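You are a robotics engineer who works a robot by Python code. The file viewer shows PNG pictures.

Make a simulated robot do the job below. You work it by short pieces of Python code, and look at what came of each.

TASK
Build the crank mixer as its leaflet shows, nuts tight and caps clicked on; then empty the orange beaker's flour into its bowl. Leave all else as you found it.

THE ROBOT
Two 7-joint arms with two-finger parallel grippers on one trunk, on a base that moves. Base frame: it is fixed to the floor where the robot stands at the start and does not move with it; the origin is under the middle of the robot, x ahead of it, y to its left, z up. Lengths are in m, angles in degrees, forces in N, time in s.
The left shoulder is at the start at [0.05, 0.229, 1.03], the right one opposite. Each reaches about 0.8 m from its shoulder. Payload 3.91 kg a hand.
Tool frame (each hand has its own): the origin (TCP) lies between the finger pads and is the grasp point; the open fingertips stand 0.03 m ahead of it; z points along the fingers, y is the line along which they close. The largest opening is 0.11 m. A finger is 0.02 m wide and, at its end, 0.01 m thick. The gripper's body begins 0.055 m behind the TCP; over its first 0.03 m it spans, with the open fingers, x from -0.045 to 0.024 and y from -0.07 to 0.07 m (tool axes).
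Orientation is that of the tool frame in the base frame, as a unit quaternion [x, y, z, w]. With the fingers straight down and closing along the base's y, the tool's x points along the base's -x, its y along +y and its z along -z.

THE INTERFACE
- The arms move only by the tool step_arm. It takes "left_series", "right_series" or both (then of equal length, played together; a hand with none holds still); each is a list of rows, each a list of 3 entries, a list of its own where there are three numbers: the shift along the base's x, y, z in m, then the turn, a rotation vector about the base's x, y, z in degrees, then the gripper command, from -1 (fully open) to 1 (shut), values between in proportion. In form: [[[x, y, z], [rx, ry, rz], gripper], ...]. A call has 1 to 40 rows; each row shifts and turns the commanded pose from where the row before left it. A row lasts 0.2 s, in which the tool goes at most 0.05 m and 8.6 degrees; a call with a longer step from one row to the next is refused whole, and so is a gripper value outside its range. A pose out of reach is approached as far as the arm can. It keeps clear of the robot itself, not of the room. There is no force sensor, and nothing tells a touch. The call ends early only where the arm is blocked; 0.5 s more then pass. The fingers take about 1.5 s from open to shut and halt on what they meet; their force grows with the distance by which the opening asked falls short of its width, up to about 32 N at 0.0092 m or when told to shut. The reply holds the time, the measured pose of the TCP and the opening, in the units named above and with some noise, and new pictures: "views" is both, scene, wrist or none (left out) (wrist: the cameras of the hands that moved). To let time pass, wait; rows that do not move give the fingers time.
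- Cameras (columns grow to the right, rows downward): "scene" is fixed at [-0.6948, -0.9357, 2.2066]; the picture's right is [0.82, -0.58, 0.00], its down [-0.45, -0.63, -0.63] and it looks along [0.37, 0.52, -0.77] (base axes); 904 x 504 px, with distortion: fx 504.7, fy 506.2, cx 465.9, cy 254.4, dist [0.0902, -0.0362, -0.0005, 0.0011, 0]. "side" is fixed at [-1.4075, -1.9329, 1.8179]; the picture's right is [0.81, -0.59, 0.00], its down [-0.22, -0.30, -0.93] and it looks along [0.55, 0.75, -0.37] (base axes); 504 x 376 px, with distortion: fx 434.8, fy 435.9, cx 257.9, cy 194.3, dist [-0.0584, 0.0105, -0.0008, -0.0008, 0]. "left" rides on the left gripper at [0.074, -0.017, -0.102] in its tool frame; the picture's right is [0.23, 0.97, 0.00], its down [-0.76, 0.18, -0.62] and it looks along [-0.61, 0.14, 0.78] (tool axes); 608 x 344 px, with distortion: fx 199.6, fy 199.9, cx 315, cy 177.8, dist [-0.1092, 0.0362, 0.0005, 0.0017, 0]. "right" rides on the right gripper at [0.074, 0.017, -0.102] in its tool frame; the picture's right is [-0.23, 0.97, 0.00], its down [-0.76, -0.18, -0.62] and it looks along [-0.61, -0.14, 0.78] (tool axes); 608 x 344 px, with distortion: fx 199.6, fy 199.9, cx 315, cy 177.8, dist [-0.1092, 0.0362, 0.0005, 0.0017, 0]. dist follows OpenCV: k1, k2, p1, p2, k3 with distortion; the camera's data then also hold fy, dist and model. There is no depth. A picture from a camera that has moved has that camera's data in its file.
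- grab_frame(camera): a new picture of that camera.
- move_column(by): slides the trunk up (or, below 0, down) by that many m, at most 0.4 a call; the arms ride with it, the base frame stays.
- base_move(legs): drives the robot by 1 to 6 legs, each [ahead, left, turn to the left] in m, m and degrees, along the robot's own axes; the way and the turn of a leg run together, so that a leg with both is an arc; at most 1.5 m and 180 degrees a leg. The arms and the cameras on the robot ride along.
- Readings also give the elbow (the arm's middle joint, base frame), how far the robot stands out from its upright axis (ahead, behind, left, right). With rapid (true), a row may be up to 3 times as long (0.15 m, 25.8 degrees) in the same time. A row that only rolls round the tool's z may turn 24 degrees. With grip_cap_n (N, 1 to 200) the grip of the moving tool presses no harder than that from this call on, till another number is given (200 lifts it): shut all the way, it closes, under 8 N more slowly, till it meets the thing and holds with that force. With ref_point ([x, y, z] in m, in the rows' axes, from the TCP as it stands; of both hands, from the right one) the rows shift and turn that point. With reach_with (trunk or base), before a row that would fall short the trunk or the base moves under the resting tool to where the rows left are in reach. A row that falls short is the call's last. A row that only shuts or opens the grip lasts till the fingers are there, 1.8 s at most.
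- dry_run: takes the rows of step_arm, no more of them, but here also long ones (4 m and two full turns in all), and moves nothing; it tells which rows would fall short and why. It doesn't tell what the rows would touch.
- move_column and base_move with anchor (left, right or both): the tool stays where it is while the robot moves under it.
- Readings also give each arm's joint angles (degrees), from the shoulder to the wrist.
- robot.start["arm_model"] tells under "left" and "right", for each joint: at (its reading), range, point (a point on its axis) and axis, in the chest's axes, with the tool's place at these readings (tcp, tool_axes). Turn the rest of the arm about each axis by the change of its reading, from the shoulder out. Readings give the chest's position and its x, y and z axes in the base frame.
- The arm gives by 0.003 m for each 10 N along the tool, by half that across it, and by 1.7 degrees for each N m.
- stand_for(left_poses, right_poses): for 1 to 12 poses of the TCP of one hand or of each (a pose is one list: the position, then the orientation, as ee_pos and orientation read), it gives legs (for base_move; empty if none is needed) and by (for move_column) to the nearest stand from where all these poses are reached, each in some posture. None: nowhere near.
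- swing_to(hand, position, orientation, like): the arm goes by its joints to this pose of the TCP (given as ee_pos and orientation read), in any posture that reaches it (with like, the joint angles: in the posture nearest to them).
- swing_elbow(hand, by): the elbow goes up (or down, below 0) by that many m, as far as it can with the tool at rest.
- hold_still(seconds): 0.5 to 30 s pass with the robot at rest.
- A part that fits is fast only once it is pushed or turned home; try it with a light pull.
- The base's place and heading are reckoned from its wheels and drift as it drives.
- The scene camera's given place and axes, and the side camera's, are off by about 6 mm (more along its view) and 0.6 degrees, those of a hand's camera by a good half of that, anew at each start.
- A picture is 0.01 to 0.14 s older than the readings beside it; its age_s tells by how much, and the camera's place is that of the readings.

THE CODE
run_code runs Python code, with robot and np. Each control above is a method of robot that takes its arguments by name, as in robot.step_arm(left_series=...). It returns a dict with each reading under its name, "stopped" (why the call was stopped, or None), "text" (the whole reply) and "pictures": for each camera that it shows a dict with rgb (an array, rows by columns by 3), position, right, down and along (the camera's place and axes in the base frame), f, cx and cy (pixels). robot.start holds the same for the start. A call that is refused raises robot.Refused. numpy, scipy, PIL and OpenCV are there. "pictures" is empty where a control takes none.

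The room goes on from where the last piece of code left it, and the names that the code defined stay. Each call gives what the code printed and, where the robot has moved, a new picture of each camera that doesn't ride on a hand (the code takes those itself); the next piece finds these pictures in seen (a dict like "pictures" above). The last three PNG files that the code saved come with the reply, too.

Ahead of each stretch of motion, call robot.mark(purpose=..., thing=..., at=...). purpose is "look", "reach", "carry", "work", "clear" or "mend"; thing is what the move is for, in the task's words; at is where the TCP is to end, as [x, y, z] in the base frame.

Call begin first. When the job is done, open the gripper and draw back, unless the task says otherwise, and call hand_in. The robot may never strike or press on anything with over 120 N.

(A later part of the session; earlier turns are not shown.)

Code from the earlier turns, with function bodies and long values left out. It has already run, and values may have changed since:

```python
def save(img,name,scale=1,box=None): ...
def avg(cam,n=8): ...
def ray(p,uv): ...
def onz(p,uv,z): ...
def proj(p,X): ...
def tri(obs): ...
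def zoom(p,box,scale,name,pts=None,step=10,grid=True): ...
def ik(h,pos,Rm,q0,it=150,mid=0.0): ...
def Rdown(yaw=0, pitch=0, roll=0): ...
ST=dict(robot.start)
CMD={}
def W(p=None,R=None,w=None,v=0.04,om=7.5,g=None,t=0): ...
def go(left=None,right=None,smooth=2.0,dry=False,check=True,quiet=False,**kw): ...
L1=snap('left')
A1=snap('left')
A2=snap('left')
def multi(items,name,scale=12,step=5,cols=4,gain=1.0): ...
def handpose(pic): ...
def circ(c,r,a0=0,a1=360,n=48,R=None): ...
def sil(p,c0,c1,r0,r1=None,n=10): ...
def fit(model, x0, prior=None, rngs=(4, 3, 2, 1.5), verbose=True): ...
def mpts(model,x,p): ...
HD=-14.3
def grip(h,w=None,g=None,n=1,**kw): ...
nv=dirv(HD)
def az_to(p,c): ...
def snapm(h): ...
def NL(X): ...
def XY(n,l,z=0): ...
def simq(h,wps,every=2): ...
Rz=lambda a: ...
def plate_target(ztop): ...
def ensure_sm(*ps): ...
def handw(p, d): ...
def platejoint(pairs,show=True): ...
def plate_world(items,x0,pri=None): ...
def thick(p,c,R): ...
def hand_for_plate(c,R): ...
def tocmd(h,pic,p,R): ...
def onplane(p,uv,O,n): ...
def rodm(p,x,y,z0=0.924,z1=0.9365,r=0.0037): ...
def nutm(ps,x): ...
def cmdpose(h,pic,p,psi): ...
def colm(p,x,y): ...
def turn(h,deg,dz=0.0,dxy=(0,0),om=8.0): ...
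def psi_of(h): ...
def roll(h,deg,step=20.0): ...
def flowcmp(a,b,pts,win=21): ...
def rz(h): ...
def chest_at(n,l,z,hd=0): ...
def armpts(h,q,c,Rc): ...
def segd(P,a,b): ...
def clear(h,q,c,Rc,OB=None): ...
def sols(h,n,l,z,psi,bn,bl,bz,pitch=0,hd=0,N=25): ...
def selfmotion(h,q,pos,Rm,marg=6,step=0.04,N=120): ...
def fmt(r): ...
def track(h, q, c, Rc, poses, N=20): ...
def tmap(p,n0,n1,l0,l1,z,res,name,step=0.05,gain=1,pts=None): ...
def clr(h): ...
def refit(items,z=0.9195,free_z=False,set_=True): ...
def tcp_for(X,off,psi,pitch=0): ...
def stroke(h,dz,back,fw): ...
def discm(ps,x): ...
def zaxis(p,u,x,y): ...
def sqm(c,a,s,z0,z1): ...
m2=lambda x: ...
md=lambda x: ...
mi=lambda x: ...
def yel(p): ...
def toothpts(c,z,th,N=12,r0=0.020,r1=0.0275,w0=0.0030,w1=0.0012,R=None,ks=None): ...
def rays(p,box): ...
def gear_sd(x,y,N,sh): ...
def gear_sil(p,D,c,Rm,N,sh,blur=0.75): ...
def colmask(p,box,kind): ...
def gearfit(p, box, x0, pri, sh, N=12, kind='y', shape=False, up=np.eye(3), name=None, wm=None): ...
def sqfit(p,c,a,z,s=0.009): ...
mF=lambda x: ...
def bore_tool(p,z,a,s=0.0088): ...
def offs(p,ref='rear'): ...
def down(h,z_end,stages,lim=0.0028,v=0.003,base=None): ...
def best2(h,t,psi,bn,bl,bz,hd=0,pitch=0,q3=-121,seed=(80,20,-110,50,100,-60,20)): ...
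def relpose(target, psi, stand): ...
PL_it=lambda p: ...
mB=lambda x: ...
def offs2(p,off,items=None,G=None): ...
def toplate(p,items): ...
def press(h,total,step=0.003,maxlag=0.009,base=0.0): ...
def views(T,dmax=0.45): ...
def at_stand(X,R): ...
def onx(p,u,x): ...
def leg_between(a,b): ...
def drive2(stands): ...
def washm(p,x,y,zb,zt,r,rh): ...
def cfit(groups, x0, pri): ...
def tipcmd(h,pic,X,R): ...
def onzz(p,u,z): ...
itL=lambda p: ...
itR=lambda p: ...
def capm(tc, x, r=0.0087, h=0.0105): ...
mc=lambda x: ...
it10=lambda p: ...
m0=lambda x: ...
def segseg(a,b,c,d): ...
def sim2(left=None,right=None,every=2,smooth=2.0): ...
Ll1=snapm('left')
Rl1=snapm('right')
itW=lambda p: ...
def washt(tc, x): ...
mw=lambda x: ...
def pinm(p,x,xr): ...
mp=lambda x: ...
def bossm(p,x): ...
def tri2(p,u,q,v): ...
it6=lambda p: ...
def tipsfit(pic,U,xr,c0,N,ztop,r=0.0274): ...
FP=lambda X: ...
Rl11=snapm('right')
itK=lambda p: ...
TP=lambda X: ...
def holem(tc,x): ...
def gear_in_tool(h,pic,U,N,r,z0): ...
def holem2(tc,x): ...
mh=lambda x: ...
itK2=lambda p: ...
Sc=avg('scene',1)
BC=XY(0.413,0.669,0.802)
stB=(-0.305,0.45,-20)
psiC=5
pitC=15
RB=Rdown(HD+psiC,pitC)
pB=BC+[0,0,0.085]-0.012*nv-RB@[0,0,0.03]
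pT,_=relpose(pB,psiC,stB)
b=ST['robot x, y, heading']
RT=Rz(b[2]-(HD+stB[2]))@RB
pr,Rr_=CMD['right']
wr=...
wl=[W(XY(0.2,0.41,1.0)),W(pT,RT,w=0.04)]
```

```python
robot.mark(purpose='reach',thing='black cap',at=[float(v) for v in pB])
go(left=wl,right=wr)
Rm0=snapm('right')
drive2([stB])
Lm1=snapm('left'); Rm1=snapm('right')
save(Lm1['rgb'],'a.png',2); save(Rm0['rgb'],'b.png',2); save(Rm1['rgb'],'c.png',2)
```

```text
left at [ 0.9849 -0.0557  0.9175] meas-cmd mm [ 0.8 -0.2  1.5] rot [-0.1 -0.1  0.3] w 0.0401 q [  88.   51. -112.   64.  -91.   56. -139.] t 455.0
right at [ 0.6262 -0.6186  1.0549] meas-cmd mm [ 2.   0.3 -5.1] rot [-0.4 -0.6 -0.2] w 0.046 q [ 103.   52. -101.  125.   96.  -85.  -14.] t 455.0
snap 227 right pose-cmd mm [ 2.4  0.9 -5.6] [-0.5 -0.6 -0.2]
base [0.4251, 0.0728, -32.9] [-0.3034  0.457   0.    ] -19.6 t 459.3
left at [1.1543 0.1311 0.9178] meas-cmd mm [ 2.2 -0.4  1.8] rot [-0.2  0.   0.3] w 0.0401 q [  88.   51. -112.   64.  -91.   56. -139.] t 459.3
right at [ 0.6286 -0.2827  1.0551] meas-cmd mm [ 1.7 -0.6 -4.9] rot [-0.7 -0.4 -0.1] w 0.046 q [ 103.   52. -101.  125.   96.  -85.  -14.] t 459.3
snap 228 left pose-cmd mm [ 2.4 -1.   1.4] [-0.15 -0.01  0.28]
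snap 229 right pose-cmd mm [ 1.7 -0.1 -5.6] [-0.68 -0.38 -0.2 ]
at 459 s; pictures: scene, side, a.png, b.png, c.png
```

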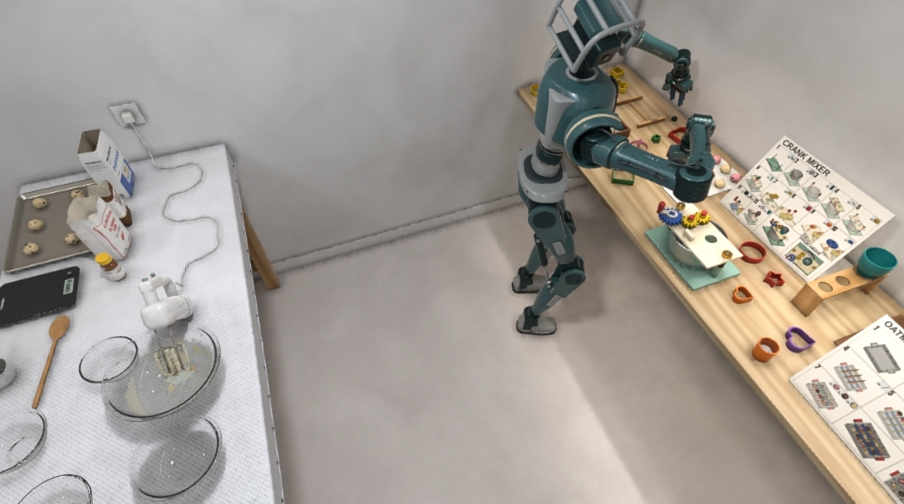

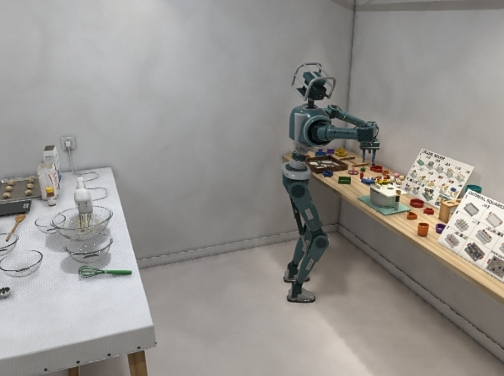

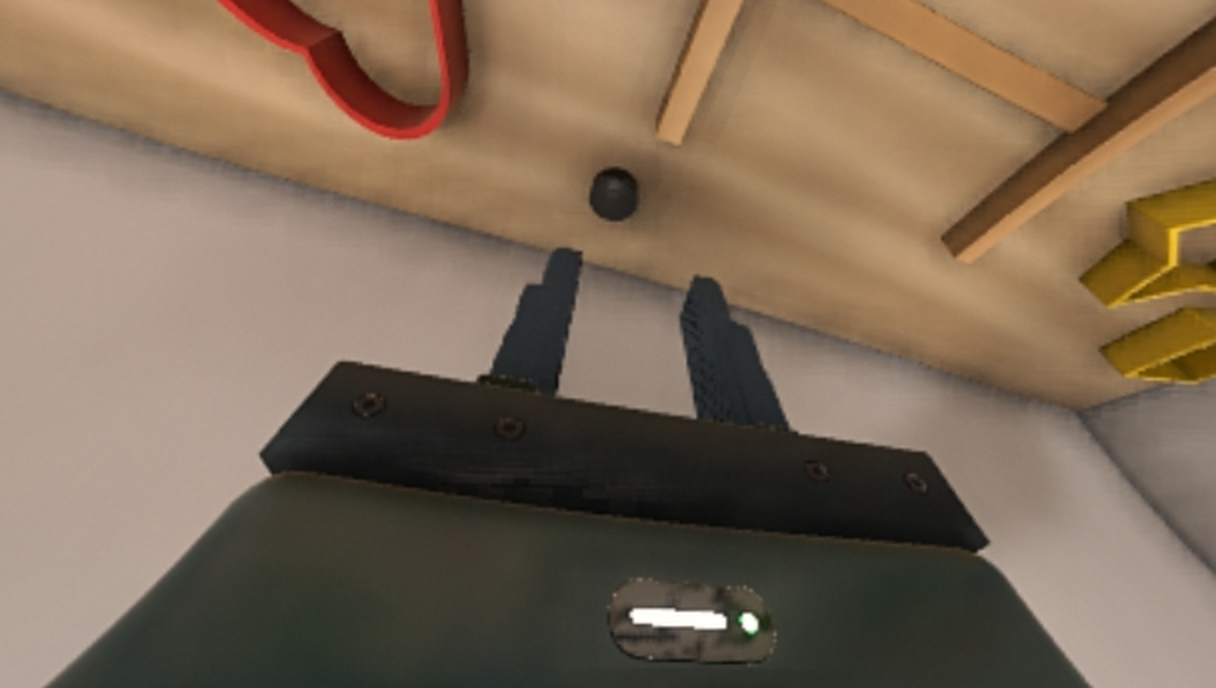

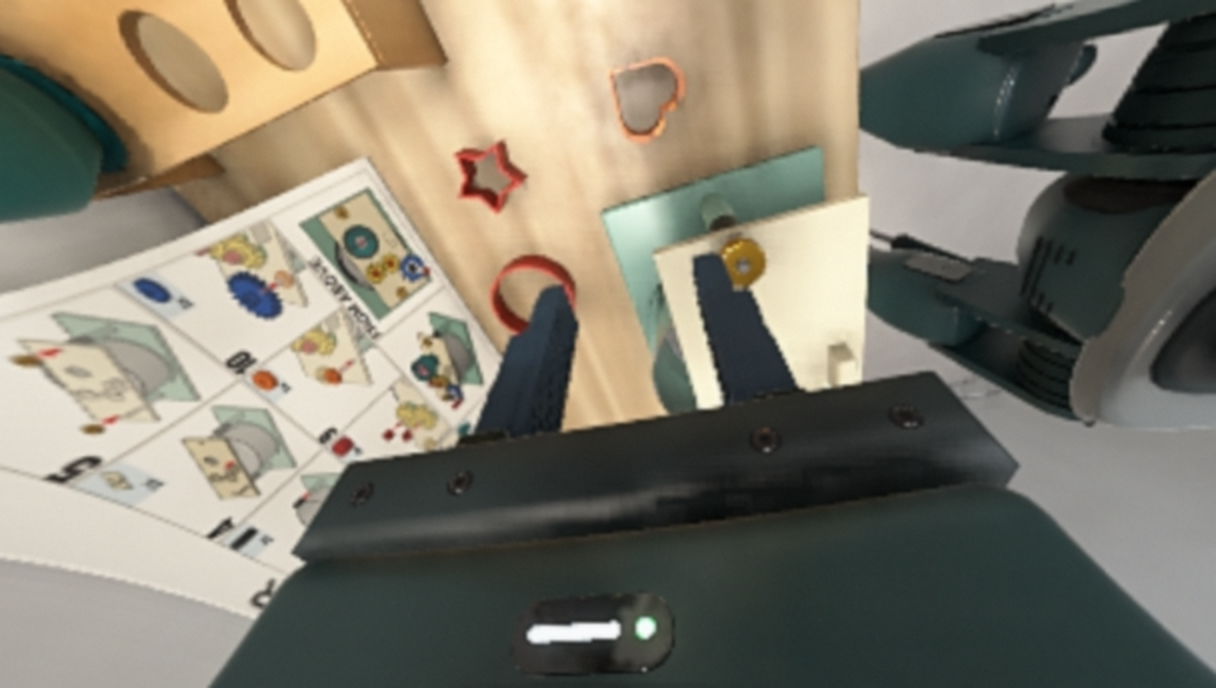

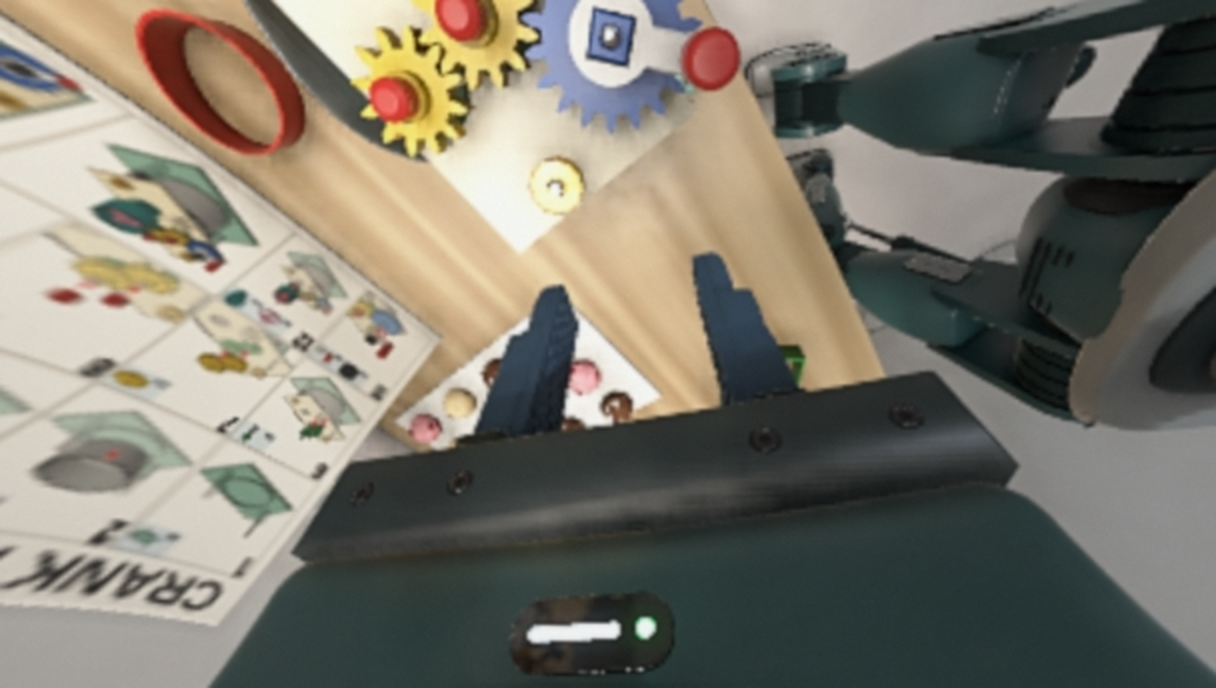

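```python
def capw(p,x):
    a=az_to(p,[x[0],x[1],0]); z0=0.801
    return [(p,s_) for s_ in sil(p,[x[0],x[1],z0+0.001],[x[0],x[1],z0+0.006],x[2],n=4)]+[(p,circ([x[0],x[1],z0],x[2],a-70,a+70,14)),(p,circ([x[0],x[1],z0+x[3]],x[2],a+110,a+250,14))]
c_=onz(Lm1,(307,97),0.806); mb=lambda x:capw(Lm1,x)
xb=fit(mb,[c_[0],c_[1],0.011,0.009],[.004,.004,.003,.004],(3,2,1.5)); print(NL(np.r_[xb[:2],0]))
zoom(Lm1,(285,75,330,120),18,'a.png',mpts(mb,xb,Lm1),step=5)
Sc=avg('scene',1); zoom(Sc,(640,185,760,300),9,'b.png',step=10)
zoom(Sc,(780,235,904,330),9,'c.png',step=10)
```

```text
fit [1.1758 0.1161 0.0127 0.0103] sd mm [0.33 0.13 0.2  0.83] n 36 med px 0.1
[0.417  0.6725 0.    ]
at 459 s; pictures: a.png, b.png, c.png
```

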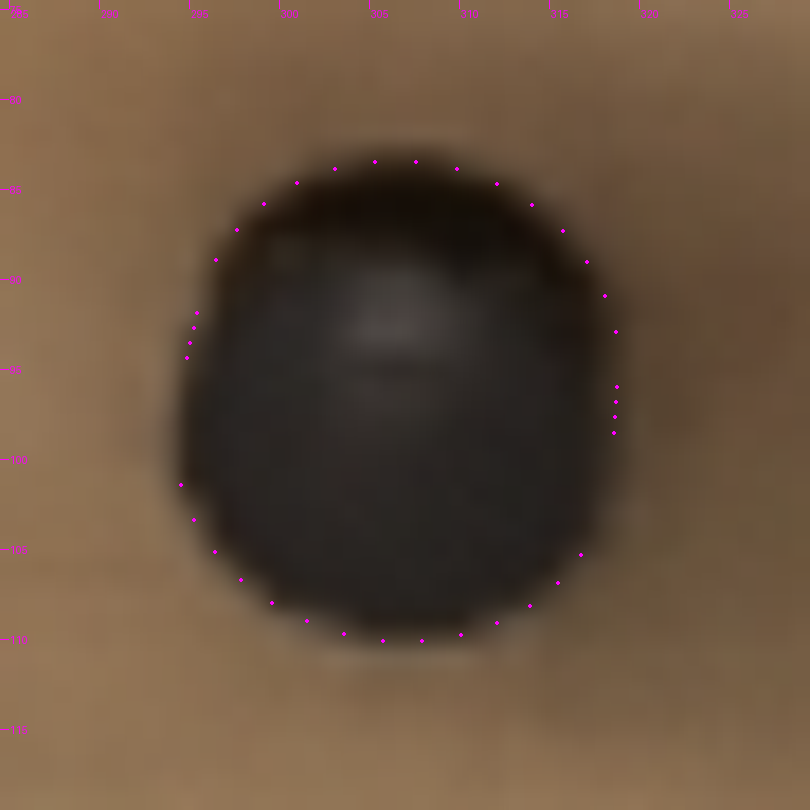

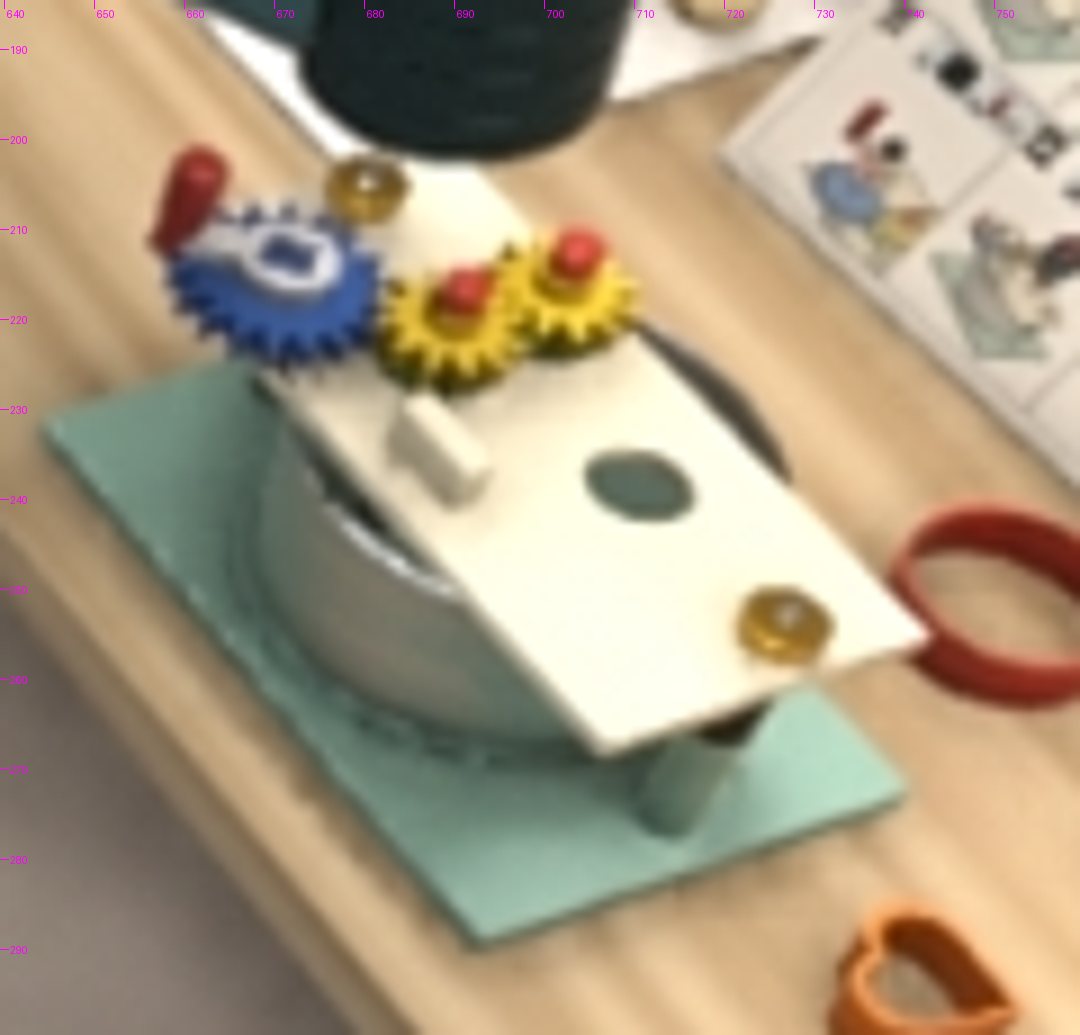

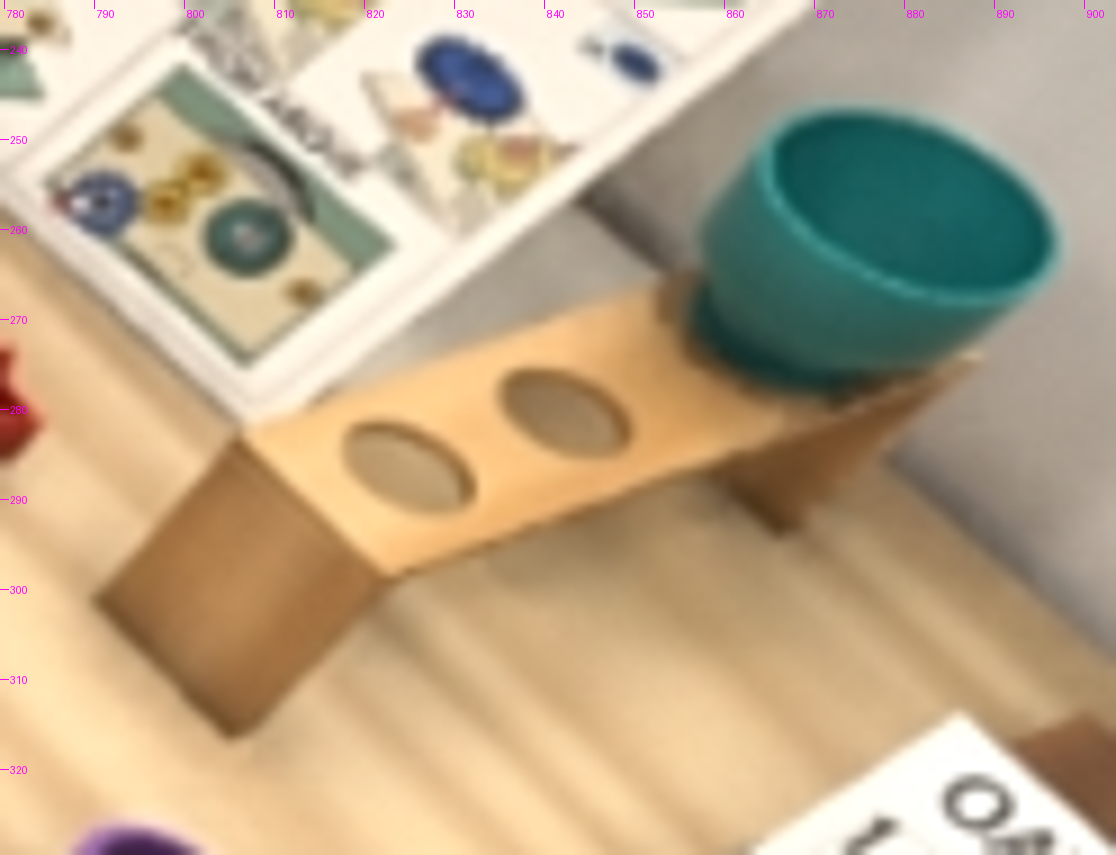

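```python
for z in(0.802,0.82,0.835): print(z,[NL(onz(Lm1,u,z)).round(3) for u in((329,69),(340,72),(232,40),(218,62))])
pitC=12; RB=Rdown(HD+psiC,pitC)
def tcp_cap(C,zedge,R_,xo=0.003):
    # the fingertip edge at tool x=xo lies on the cap's axis at height zedge
    return np.r_[C[:2],zedge]-R_@[xo,0,0.03]
pt=tcp_cap(xb,0.815,RB); pc,Rc_=tocmd('left',Lm1,pt,RB)
wl=[W(pc+[0,0,0.025],Rc_,v=0.025),W(pc,v=0.01)]
simq('left',wl,every=3)
go(left=[wl[0],wl[1],W(tcp_cap(xb,0.804,RB))],dry=True)
```

```text
0.802 [array([0.383, 0.684, 0.802]), array([0.382, 0.695, 0.802]), array([0.386, 0.592, 0.802]), array([0.411, 0.579, 0.802])]
0.82 [array([0.375, 0.682, 0.82 ]), array([0.374, 0.692, 0.82 ]), array([0.379, 0.598, 0.82 ]), array([0.401, 0.586, 0.82 ])]
0.835 [array([0.369, 0.679, 0.835]), array([0.368, 0.688, 0.835]), array([0.372, 0.602, 0.835]), array([0.393, 0.591, 0.835])]
[0.39  0.682 0.916] [  82.   52. -102.   64.  -96.   60. -139.] elbow [0.09 0.81 1.19] 0.0
[0.407 0.674 0.876] [  75.   44.  -96.   49.  -94.   60. -148.] elbow [0.1  0.77 1.16] 0.0
[0.411 0.673 0.846] [  70.   39.  -93.   40.  -94.   58. -152.] elbow [0.1  0.75 1.14] 0.0
[0.411 0.673 0.844] [  70.   39.  -91.   39.  -95.   58. -153.] elbow [0.1  0.75 1.14] 0.0
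7 rows; every row is in reach
at 459 s; pictures: scene, side
```

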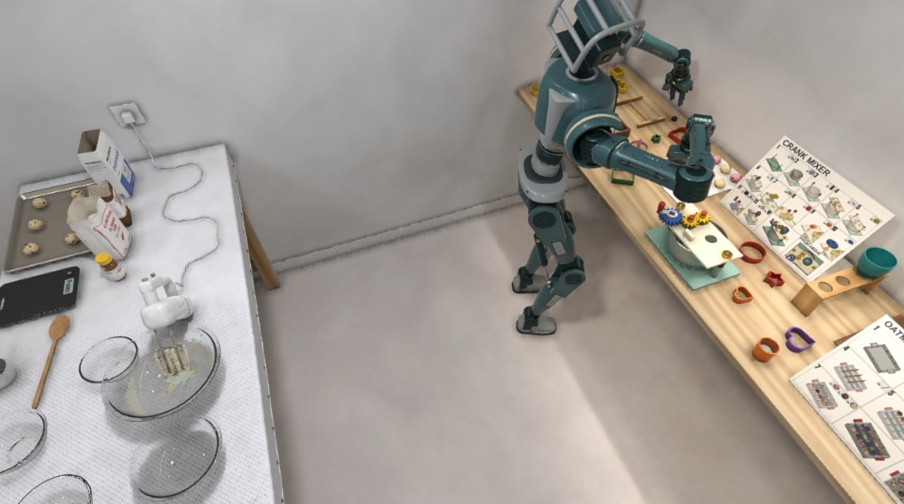

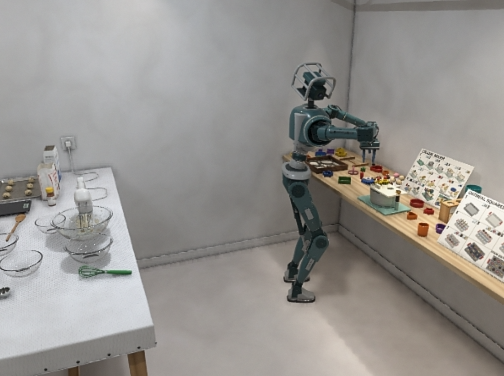

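```python
go(left=wl,smooth=1.5)
Lm2=snapm('left'); mb=lambda x:capw(Lm2,x)
xb2=fit(mb,xb,[.003,.003,.0005,.001],(4,3,2,1.5)); print(NL(np.r_[xb2[:2],0]))
hp,hR=handpose(Lm2); print('cap bottom in tool',hR.T@(np.r_[xb2[:2],0.801]-hp))
zoom(Lm2,(275,100,360,175),11,'a.png',mpts(mb,xb2,Lm2),step=5)
```

```text
left at [1.172  0.1152 0.8448] meas-cmd mm [ 1.9 -2.4  1.3] rot [-0.3 -0.1 -0. ] w 0.0401 q [  75.   38. -107.   39.  -82.   54. -153.] t 460.9
snap 230 left pose-cmd mm [ 2.3 -2.6  1.7] [-0.28 -0.05  0.02]
fit [1.1751 0.1149 0.0122 0.0115] sd mm [0.24 0.1  0.15 0.46] n 36 med px 0.14
[0.4166 0.6712 0.    ]
cap bottom in tool [0.0067 0.0005 0.0438]
at 461 s; pictures: scene, side, a.png
```

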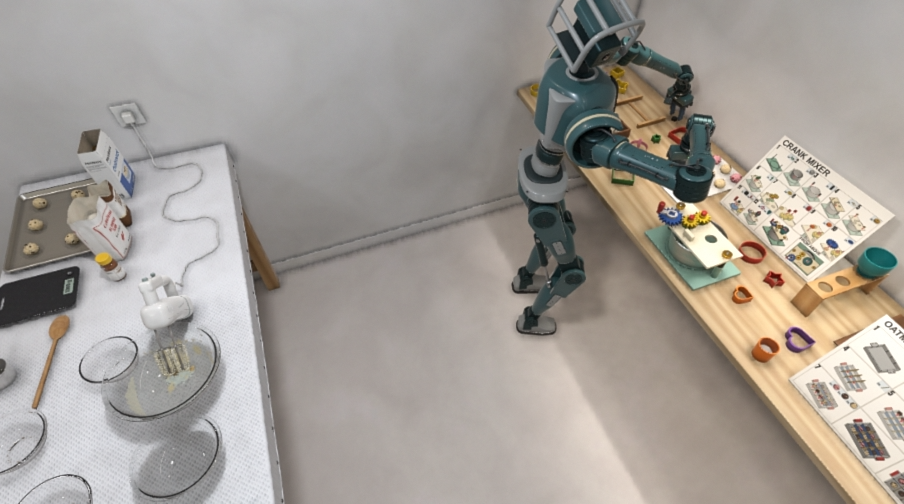

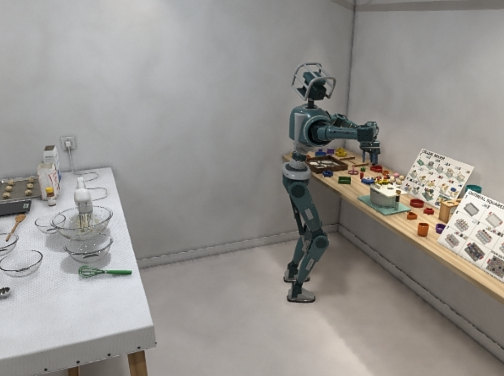

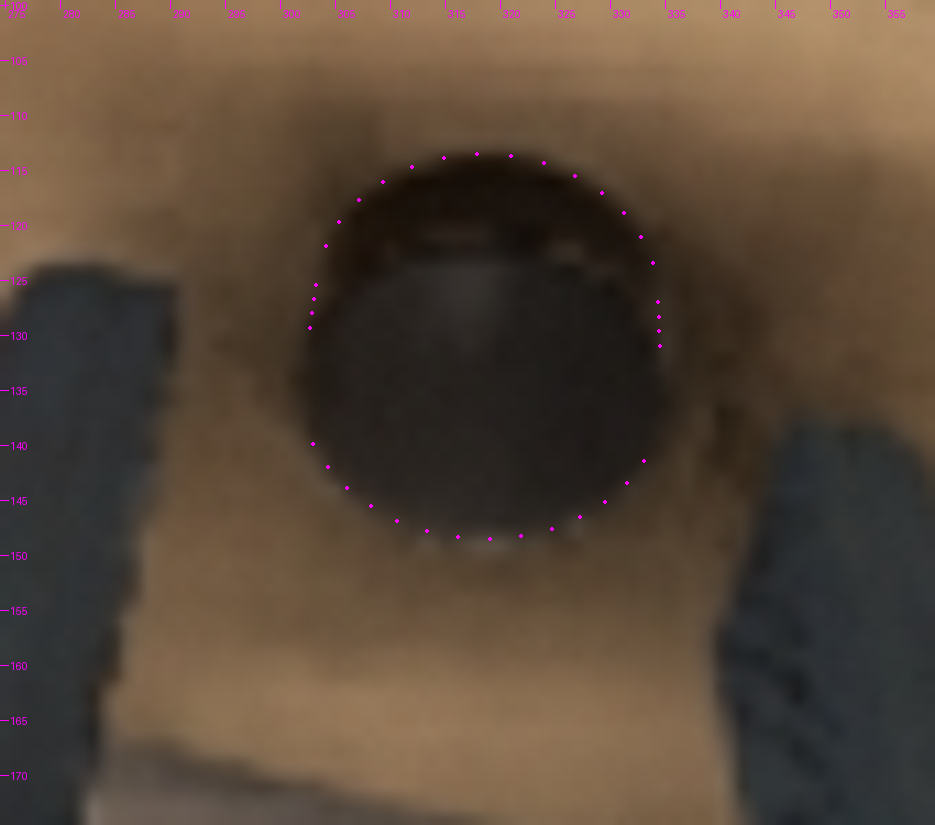

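```python
pt=tcp_cap(xb2,0.8048,RB,xo=0.002); pc,Rc_=tocmd('left',Lm2,pt,RB)
go(left=[W(pc,Rc_,v=0.005,w=0.034)],smooth=1)
grip('left',g=1)
Lm3=snapm('left'); hp,hR=handpose(Lm3); print(hp,hR.T@[0,0,1])
zoom(Lm3,(275,100,360,175),11,'a.png',step=5)
```

```text
left at [1.1703 0.1175 0.8349] meas-cmd mm [ 1.8 -0.7  2. ] rot [-0.4 -0.1  0.4] w 0.0346 q [  74.   38. -107.   38.  -82.   53. -153.] t 462.1
left at [1.1706 0.1172 0.835 ] meas-cmd mm [ 2.1 -1.   2.1] rot [-0.1  0.3  0.3] w 0.0251 q [  74.   37. -107.   37.  -82.   54. -154.] t 462.6
snap 231 left pose-cmd mm [ 1.9 -1.2  1.4] [-0.11  0.33  0.37]
[1.1705 0.117  0.8343] [-0.201   0.002  -0.9796]
at 463 s; pictures: scene, side, a.png
```

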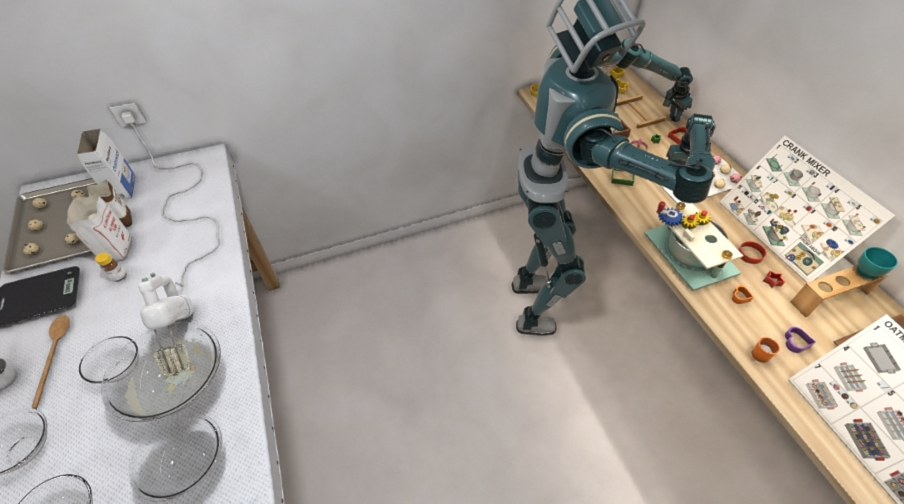

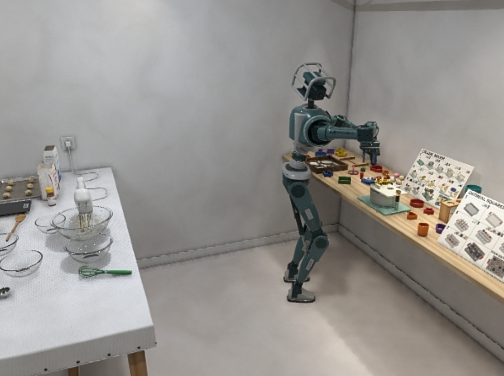

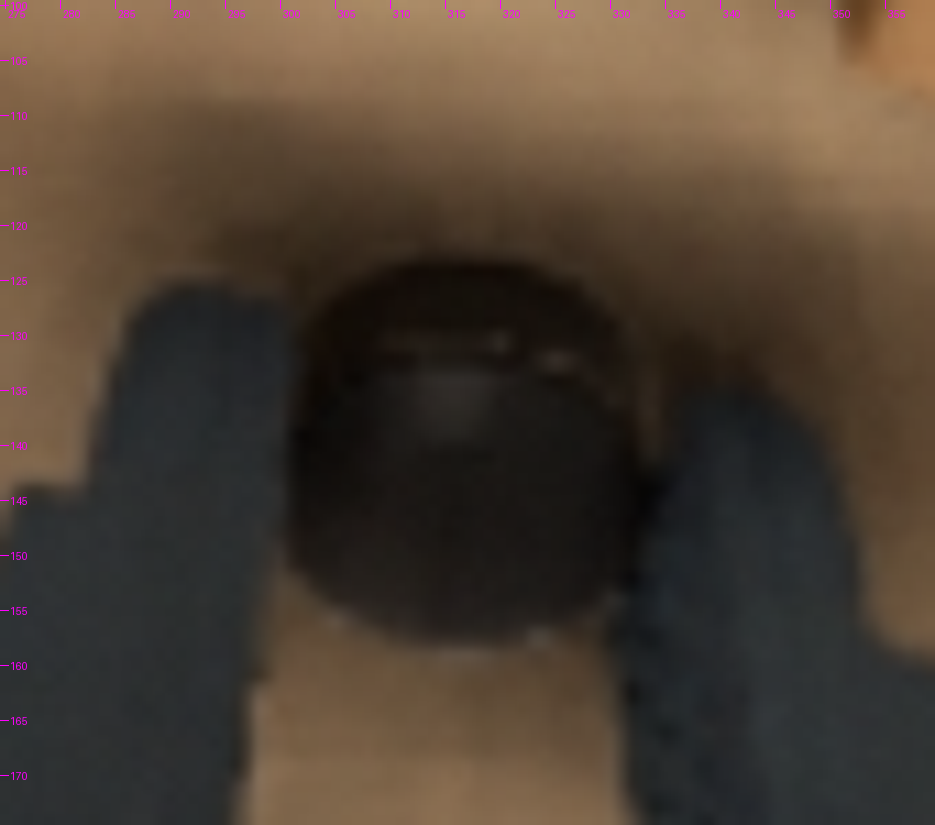

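```python
HC=XY(0.353,-0.33,0.945); cand=[]
for k,v in list(globals().items()):
    if isinstance(v,dict) and 'rgb' in v and 'position' in v and v['rgb'].shape[1]==608 and k not in('tc','tcl','tcr','pic','p','v'):
        d_=HC-np.array(v['position'])
        if d_@np.array(v['along'])>0.05:
            u=proj(v,HC).ravel()
            if 30<u[0]<578 and 15<u[1]<200: cand.append((np.linalg.norm(d_).round(3),k,u.round(0),NL(np.array(v['position'])).round(2)))
cand.sort(key=lambda c:c[0]); 
for c in cand[:25]: print(c)
```

```text
(np.float64(0.355), 'A1', array([44., 72.]), array([ 0.17, -0.05,  1.07]))
(np.float64(0.377), 'A2', array([ 77., 171.]), array([ 0.13, -0.03,  0.98]))
(np.float64(0.654), 'L1', array([191., 191.]), array([-0.08, -0.06,  1.35]))
at 463 s; pictures: none, as the robot has not moved
```

```python
multi([(A1,(0,10,130,140)),(A2,(10,105,140,235))],'a.png',scale=6,step=10,gain=1.3)
multi([(L1,(160,160,230,225)),(Rm0,(0,10,130,140))],'b.png',scale=6,step=10,gain=1.3)
zoom(Ll1,(0,0,230,140),6,'c.png',step=20)
```

```text
at 463 s; pictures: a.png, b.png, c.png
```

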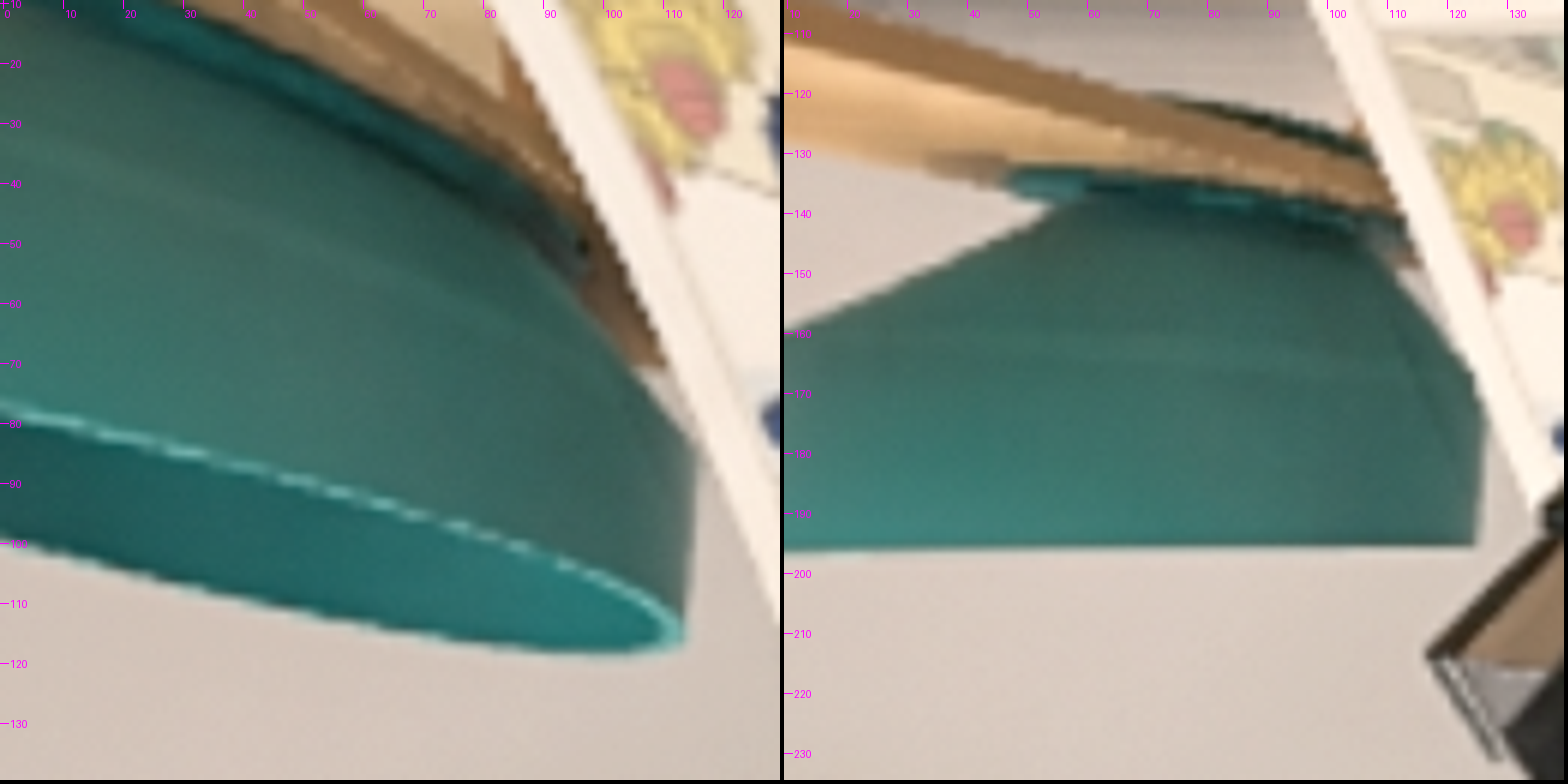

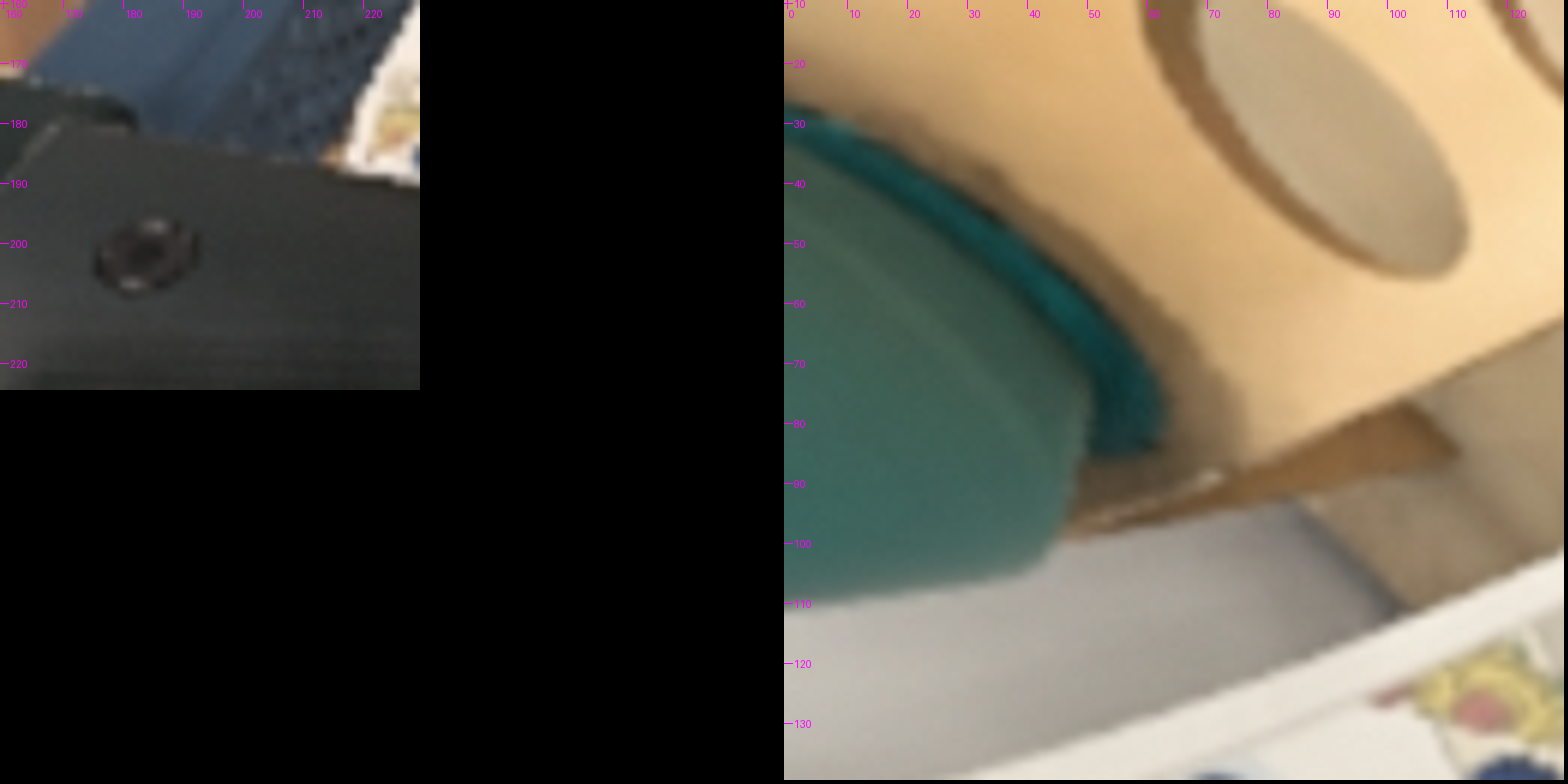

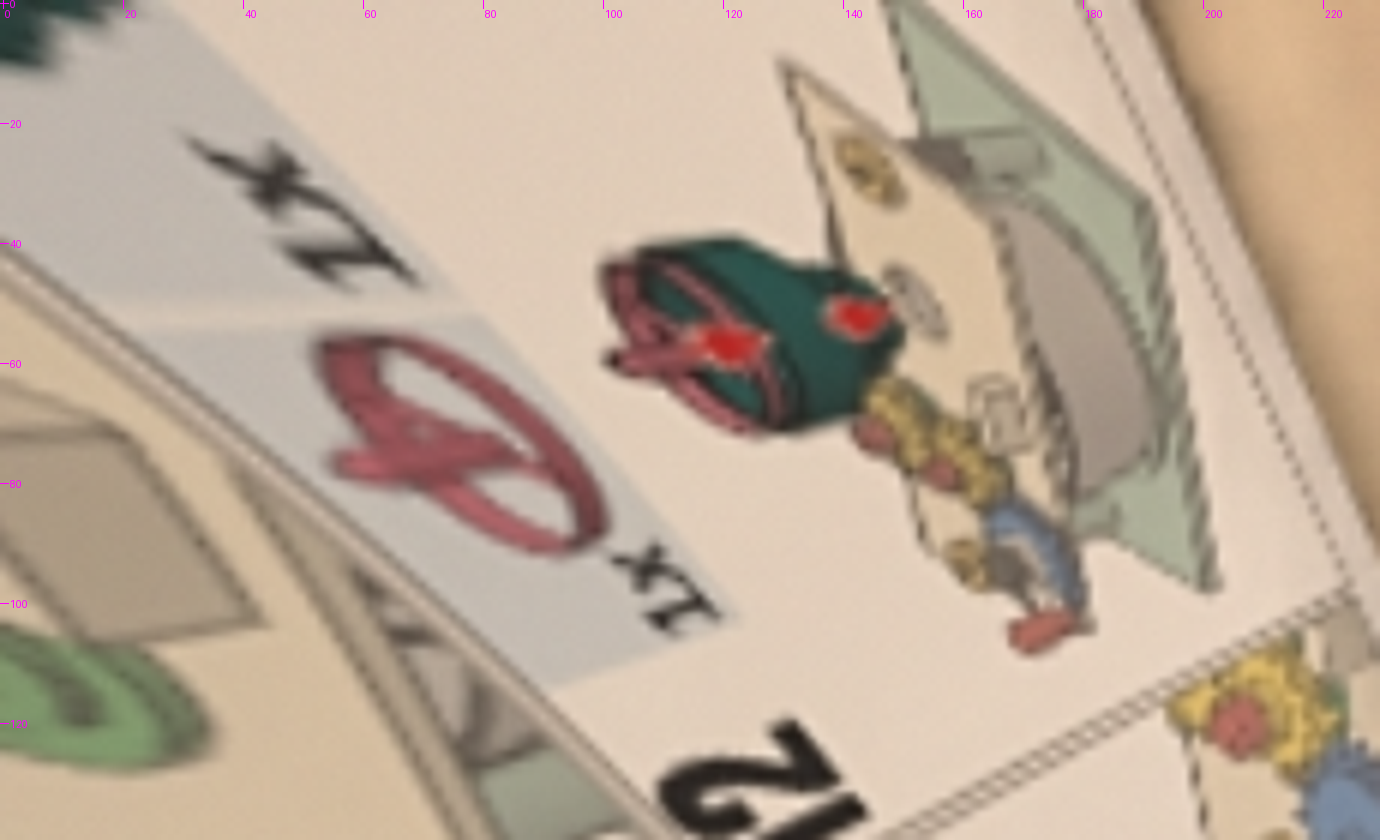

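```python
def hopm(x,ps=(A1,A2)):
    cx,cy,zt,R,zc,rn,zn,rf,zf=x; out=[]
    for p in ps:
        a=az_to(p,[cx,cy,0])
        S=sil(p,[cx,cy,zc+0.003],[cx,cy,zt-0.003],R,n=8)
        for s_ in S:
            u=proj(p,s_).reshape(-1,2)
            if u[:,0].min()>3: out.append((p,s_))
        for c_ in ([circ([cx,cy,zt],R,a+100,a+260,30)]+([circ([cx,cy,zt],R,a-80,a+80,30)] if p is A2 else [])):
            u=proj(p,c_).reshape(-1,2); out.append((p,c_))
    return out
# bundle on hand-picked points instead
def silpt(p,cx,cy,z,r,side):
    return sil(p,[cx,cy,z],[cx,cy,z+0.01],r,n=2)[side][0]
c0=XY(0.353,-0.33,0)
print([proj(A2,silpt(A2,c0[0],c0[1],0.97,0.05,s)).round(0) for s in(0,1)])
def rz_from(p,u,c):
    # radius and height where the pixel's ray passes closest to the vertical axis
    d=ray(p,u); o=np.array(p['position']); t=((c[:2]-o[:2])@d[:2])/(d[:2]@d[:2]); X=o+t*d; return np.cross(d[:2]/np.linalg.norm(d[:2]),(X-c)[:2]).round(4),X[2].round(4)
for dn in(0,):
    for nm,u in(('rim R',(124.7,195.3)),('cyl bottom R',(126.3,172)),('neck R',(106,145.5)),('neck L',(56,138.5)),('cone L',(10,159)),('flange L',(45.5,134)),('spout L',(69,120.3)),('spout R',(106,128))):
        print(nm,rz_from(A2,u,c0))
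    for nm,u in(('rim R',(113.5,116)),('cyl bottom R',(115.3,85)),('flange R',(97.5,52))):
        print('A1',nm,rz_from(A1,u,c0))
for u in((863.2,252.5),(897,262),(857.3,260)): print('scene',rz_from(Sc,u,c0))
```

```text
[array([-40., 192.]), array([130., 192.])]
rim R (np.float64(0.0451), np.float64(0.975))
cyl bottom R (np.float64(0.0446), np.float64(0.9421))
neck R (np.float64(0.0216), np.float64(0.9077))
neck L (np.float64(-0.0164), np.float64(0.9077))
cone L (np.float64(-0.0368), np.float64(0.9366))
flange L (np.float64(-0.0226), np.float64(0.9043))
spout L (np.float64(-0.0098), np.float64(0.8827))
spout R (np.float64(0.0197), np.float64(0.8835))
A1 rim R (np.float64(0.0451), np.float64(0.9757))
A1 cyl bottom R (np.float64(0.0446), np.float64(0.9364))
A1 flange R (np.float64(0.0296), np.float64(0.9024))
scene (np.float64(0.0399), np.float64(0.9742))
scene (np.float64(-0.0367), np.float64(1.0029))
scene (np.float64(0.0374), np.float64(0.9402))
at 463 s; pictures: none, as the robot has not moved
```

```python
stC=(-0.28,0.01,0); pitC=11.6; psiP=100
c,Rc=chest_at(stC[0],stC[1],1.225,0)
def tst(h,X,psi,pit,seed,c=c,Rc=Rc):
    R_=Rdown(HD+psi,pit); q,e1,e2=ik(h,Rc.T@(XY(*X)-c),Rc.T@R_,np.array(seed,float),200); P,tcp,R=armpts(h,q,c,Rc)
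    print(h,X,psi,pit,q.round(0),round(e1,4),'sh-wr',np.linalg.norm(P[5]-P[1]).round(3),'elbow',NL(P[3]).round(2),'leaf',clear(h,q,c,Rc).round(2))
sL=[100,25,-108,137,-95,74,20]; sR=[100,52,-105,120,96,-85,30]
tst('left',(-0.065,0.077,0.985),psiP,pitC,sL); tst('left',(-0.065,0.077,1.03),psiP,pitC,sL)
tst('left',(0.158,0.566,0.87),30,0,[88,60,-112,64,-91,56,-120]); tst('left',(0.005,-0.04,1.0),30,0,sL); tst('left',(0.005,-0.04,1.07),30,0,sL)
for ps in(35,55):
    tst('right',(0.35,-0.333,0.983),ps,12,[85,50,-105,50,90,-60,10]); tst('right',(0.002,-0.043,1.0),ps,12,sR); tst('right',(0.002,-0.043,1.05),ps,12,sR)
RPn=Rdown(HD+psiP,pitC); pP=XY(-0.066,0.0826,1.0)-RPn@[0.003,0,0.033]
pT,_=relpose(pP,psiP,stC); b=ST['robot x, y, heading']; RT=Rz(b[2]-(HD+stC[2]))@RPn
p0,R0=CMD['left']
wl=[W(p0+[0,0,0.015],v=0.008),W(p0+[0,0,0.07]-0.02*nv,v=0.03),W(XY(0.25,0.6,1.0),Rdown(HD+25,pitC)),W(pT,RT)]
sim2(wl,None,every=3)
```

```text
left (-0.065, 0.077, 0.985) 100 11.6 [ 100.   13. -110.  135.  -88.   80.   40.] 0.0 sh-wr 0.269 elbow [0.07 0.29 1.27] leaf [0.8  0.57 0.57]
left (-0.065, 0.077, 1.03) 100 11.6 [ 108.   14. -105.  136.  -77.   79.   37.] 0.0 sh-wr 0.263 elbow [0.06 0.3  1.32] leaf [0.81 0.58 0.58]
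left (0.158, 0.566, 0.87) 30 0 [  60.   70.  -80.   66.  -92.   69. -155.] 0.0 sh-wr 0.534 elbow [-0.12  0.52  1.17] leaf [0.82 1.04 1.06]
left (0.005, -0.04, 1.0) 30 0 [  97.    4. -102.  114.  -88.   76.  -41.] 0.0 sh-wr 0.366 elbow [0.08 0.24 1.26] leaf [0.76 0.48 0.46]
left (0.005, -0.04, 1.07) 30 0 [109.   5. -98. 114. -75.  77. -44.] 0.0 sh-wr 0.366 elbow [0.06 0.25 1.32] leaf [0.78 0.5  0.46]
right (0.35, -0.333, 0.983) 35 12 [ 78.  39. -75.  51.  83. -78. -24.] 0.0 sh-wr 0.567 elbow [ 0.02 -0.4   1.18] leaf [0.17 0.15 0.27]
right (0.002, -0.043, 1.0) 35 12 [  91.   29. -100.  138.   71.  -80.   76.] 0.0 sh-wr 0.255 elbow [ 0.05 -0.35  1.22] leaf [0.22 0.22 0.45]
right (0.002, -0.043, 1.05) 35 12 [101.  29. -97. 139.  84. -78.  76.] 0.0 sh-wr 0.252 elbow [ 0.04 -0.35  1.28] leaf [0.26 0.26 0.46]
right (0.35, -0.333, 0.983) 55 12 [ 78.  36. -74.  45.  86. -81. -48.] 0.0 sh-wr 0.579 elbow [ 0.03 -0.39  1.18] leaf [0.17 0.16 0.27]
right (0.002, -0.043, 1.0) 55 12 [ 88.  32. -97. 138.  73. -78.  52.] 0.0 sh-wr 0.257 elbow [ 0.04 -0.37  1.21] leaf [0.2  0.2  0.45]
right (0.002, -0.043, 1.05) 55 12 [ 98.  33. -95. 138.  85. -77.  52.] 0.0 sh-wr 0.254 elbow [ 0.04 -0.37  1.26] leaf [0.24 0.24 0.46]
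0 L [0.41  0.673 0.833] [  71.   38.  -98.   38.  -89.   55. -153.] R [-0.025  0.158  1.06 ] [102.  53. -98. 125.  96. -87. -14.] d 0.458 leaf 1.19 0.58 0.0 0.0
3 L [0.407 0.673 0.854] [  71.   41.  -92.   44.  -96.   59. -150.] R [-0.025  0.158  1.06 ] [100.  53. -96. 125.  96. -88. -14.] d 0.458 leaf 1.19 0.58 0.0 0.0
6 L [0.359 0.657 0.924] [  78.   54.  -92.   72. -103.   69. -129.] R [-0.025  0.158  1.06 ] [100.  53. -96. 125.  96. -88. -14.] d 0.458 leaf 1.16 0.58 0.0 0.0
9 L [0.271 0.611 0.985] [  84.   60.  -92.   99. -106.   82.  -97.] R [-0.025  0.158  1.06 ] [100.  53. -96. 125.  96. -88. -14.] d 0.458 leaf 1.1 0.58 0.0 0.0
12 L [0.169 0.563 1.008] [  91.   58.  -97.  119. -103.   90.  -60.] R [-0.025  0.158  1.06 ] [100.  53. -96. 125.  96. -88. -14.] d 0.363 leaf 1.04 0.58 0.0 0.0
15 L [0.063 0.515 1.019] [  99.   45. -104.  132.  -94.   91.  -17.] R [-0.025  0.158  1.06 ] [100.  53. -96. 125.  96. -88. -14.] d 0.276 leaf 0.99 0.58 0.0 0.0
18 L [-0.043  0.466  1.029] [ 106.   24. -105.  137.  -82.   84.   24.] R [-0.025  0.158  1.06 ] [100.  53. -96. 125.  96. -88. -14.] d 0.217 leaf 0.95 0.58 0.0 0.0
20 L [-0.078  0.45   1.033] [ 108.   15. -104.  137.  -77.   80.   37.] R [-0.025  0.158  1.06 ] [100.  53. -96. 125.  96. -88. -14.] d 0.206 leaf 0.94 0.58 0.0 0.0
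at 463 s; pictures: none, as the robot has not moved
```

```python
robot.mark(purpose='carry',thing='black cap',at=[float(v) for v in XY(-0.066,0.0826,0.985)])
go(left=wl)
Lm4=snapm('left')
print(ST['left_grip_width'])
if ST['left_grip_width']>0.024:
    drive2([stC])
Lm5=snapm('left'); Rm5=snapm('right')
save(Lm5['rgb'],'a.png',2); multi([(Lm3,(280,105,355,175)),(Lm4,(280,105,355,175)),(Lm5,(280,105,355,175))],'b.png',scale=7,step=10,gain=1.5)
```

```text
left at [0.6445 0.0158 1.0322] meas-cmd mm [ 1.7  1.7 -0.7] rot [-0.2 -0.1  0.2] w 0.0251 q [ 103.   17. -100.  137.  -79.   86.   38.] t 467.0
snap 232 left pose-cmd mm [2.1 1.2 0.3] [-0.27 -0.17  0.28]
0.0251
base [0.3436, -0.3684, -12.4] [-0.2809  0.0089  0.    ] 0.9 t 471.5
left at [ 0.5714 -0.3455  1.0337] meas-cmd mm [1.3 1.8 0.8] rot [-0.2 -0.1  0.3] w 0.0251 q [ 103.   17. -100.  137.  -79.   86.   38.] t 471.5
right at [ 0.6605 -0.6298  1.0548] meas-cmd mm [ 1.   0.3 -5.2] rot [-0.4 -0.6 -0.1] w 0.046 q [ 103.   52. -101.  125.   96.  -85.  -14.] t 471.5
snap 233 left pose-cmd mm [ 1.2  1.3 -0.1] [-0.28 -0.19  0.24]
snap 234 right pose-cmd mm [ 2.   1.4 -5.1] [-0.46 -0.64 -0.15]
at 471 s; pictures: scene, side, a.png, b.png
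```

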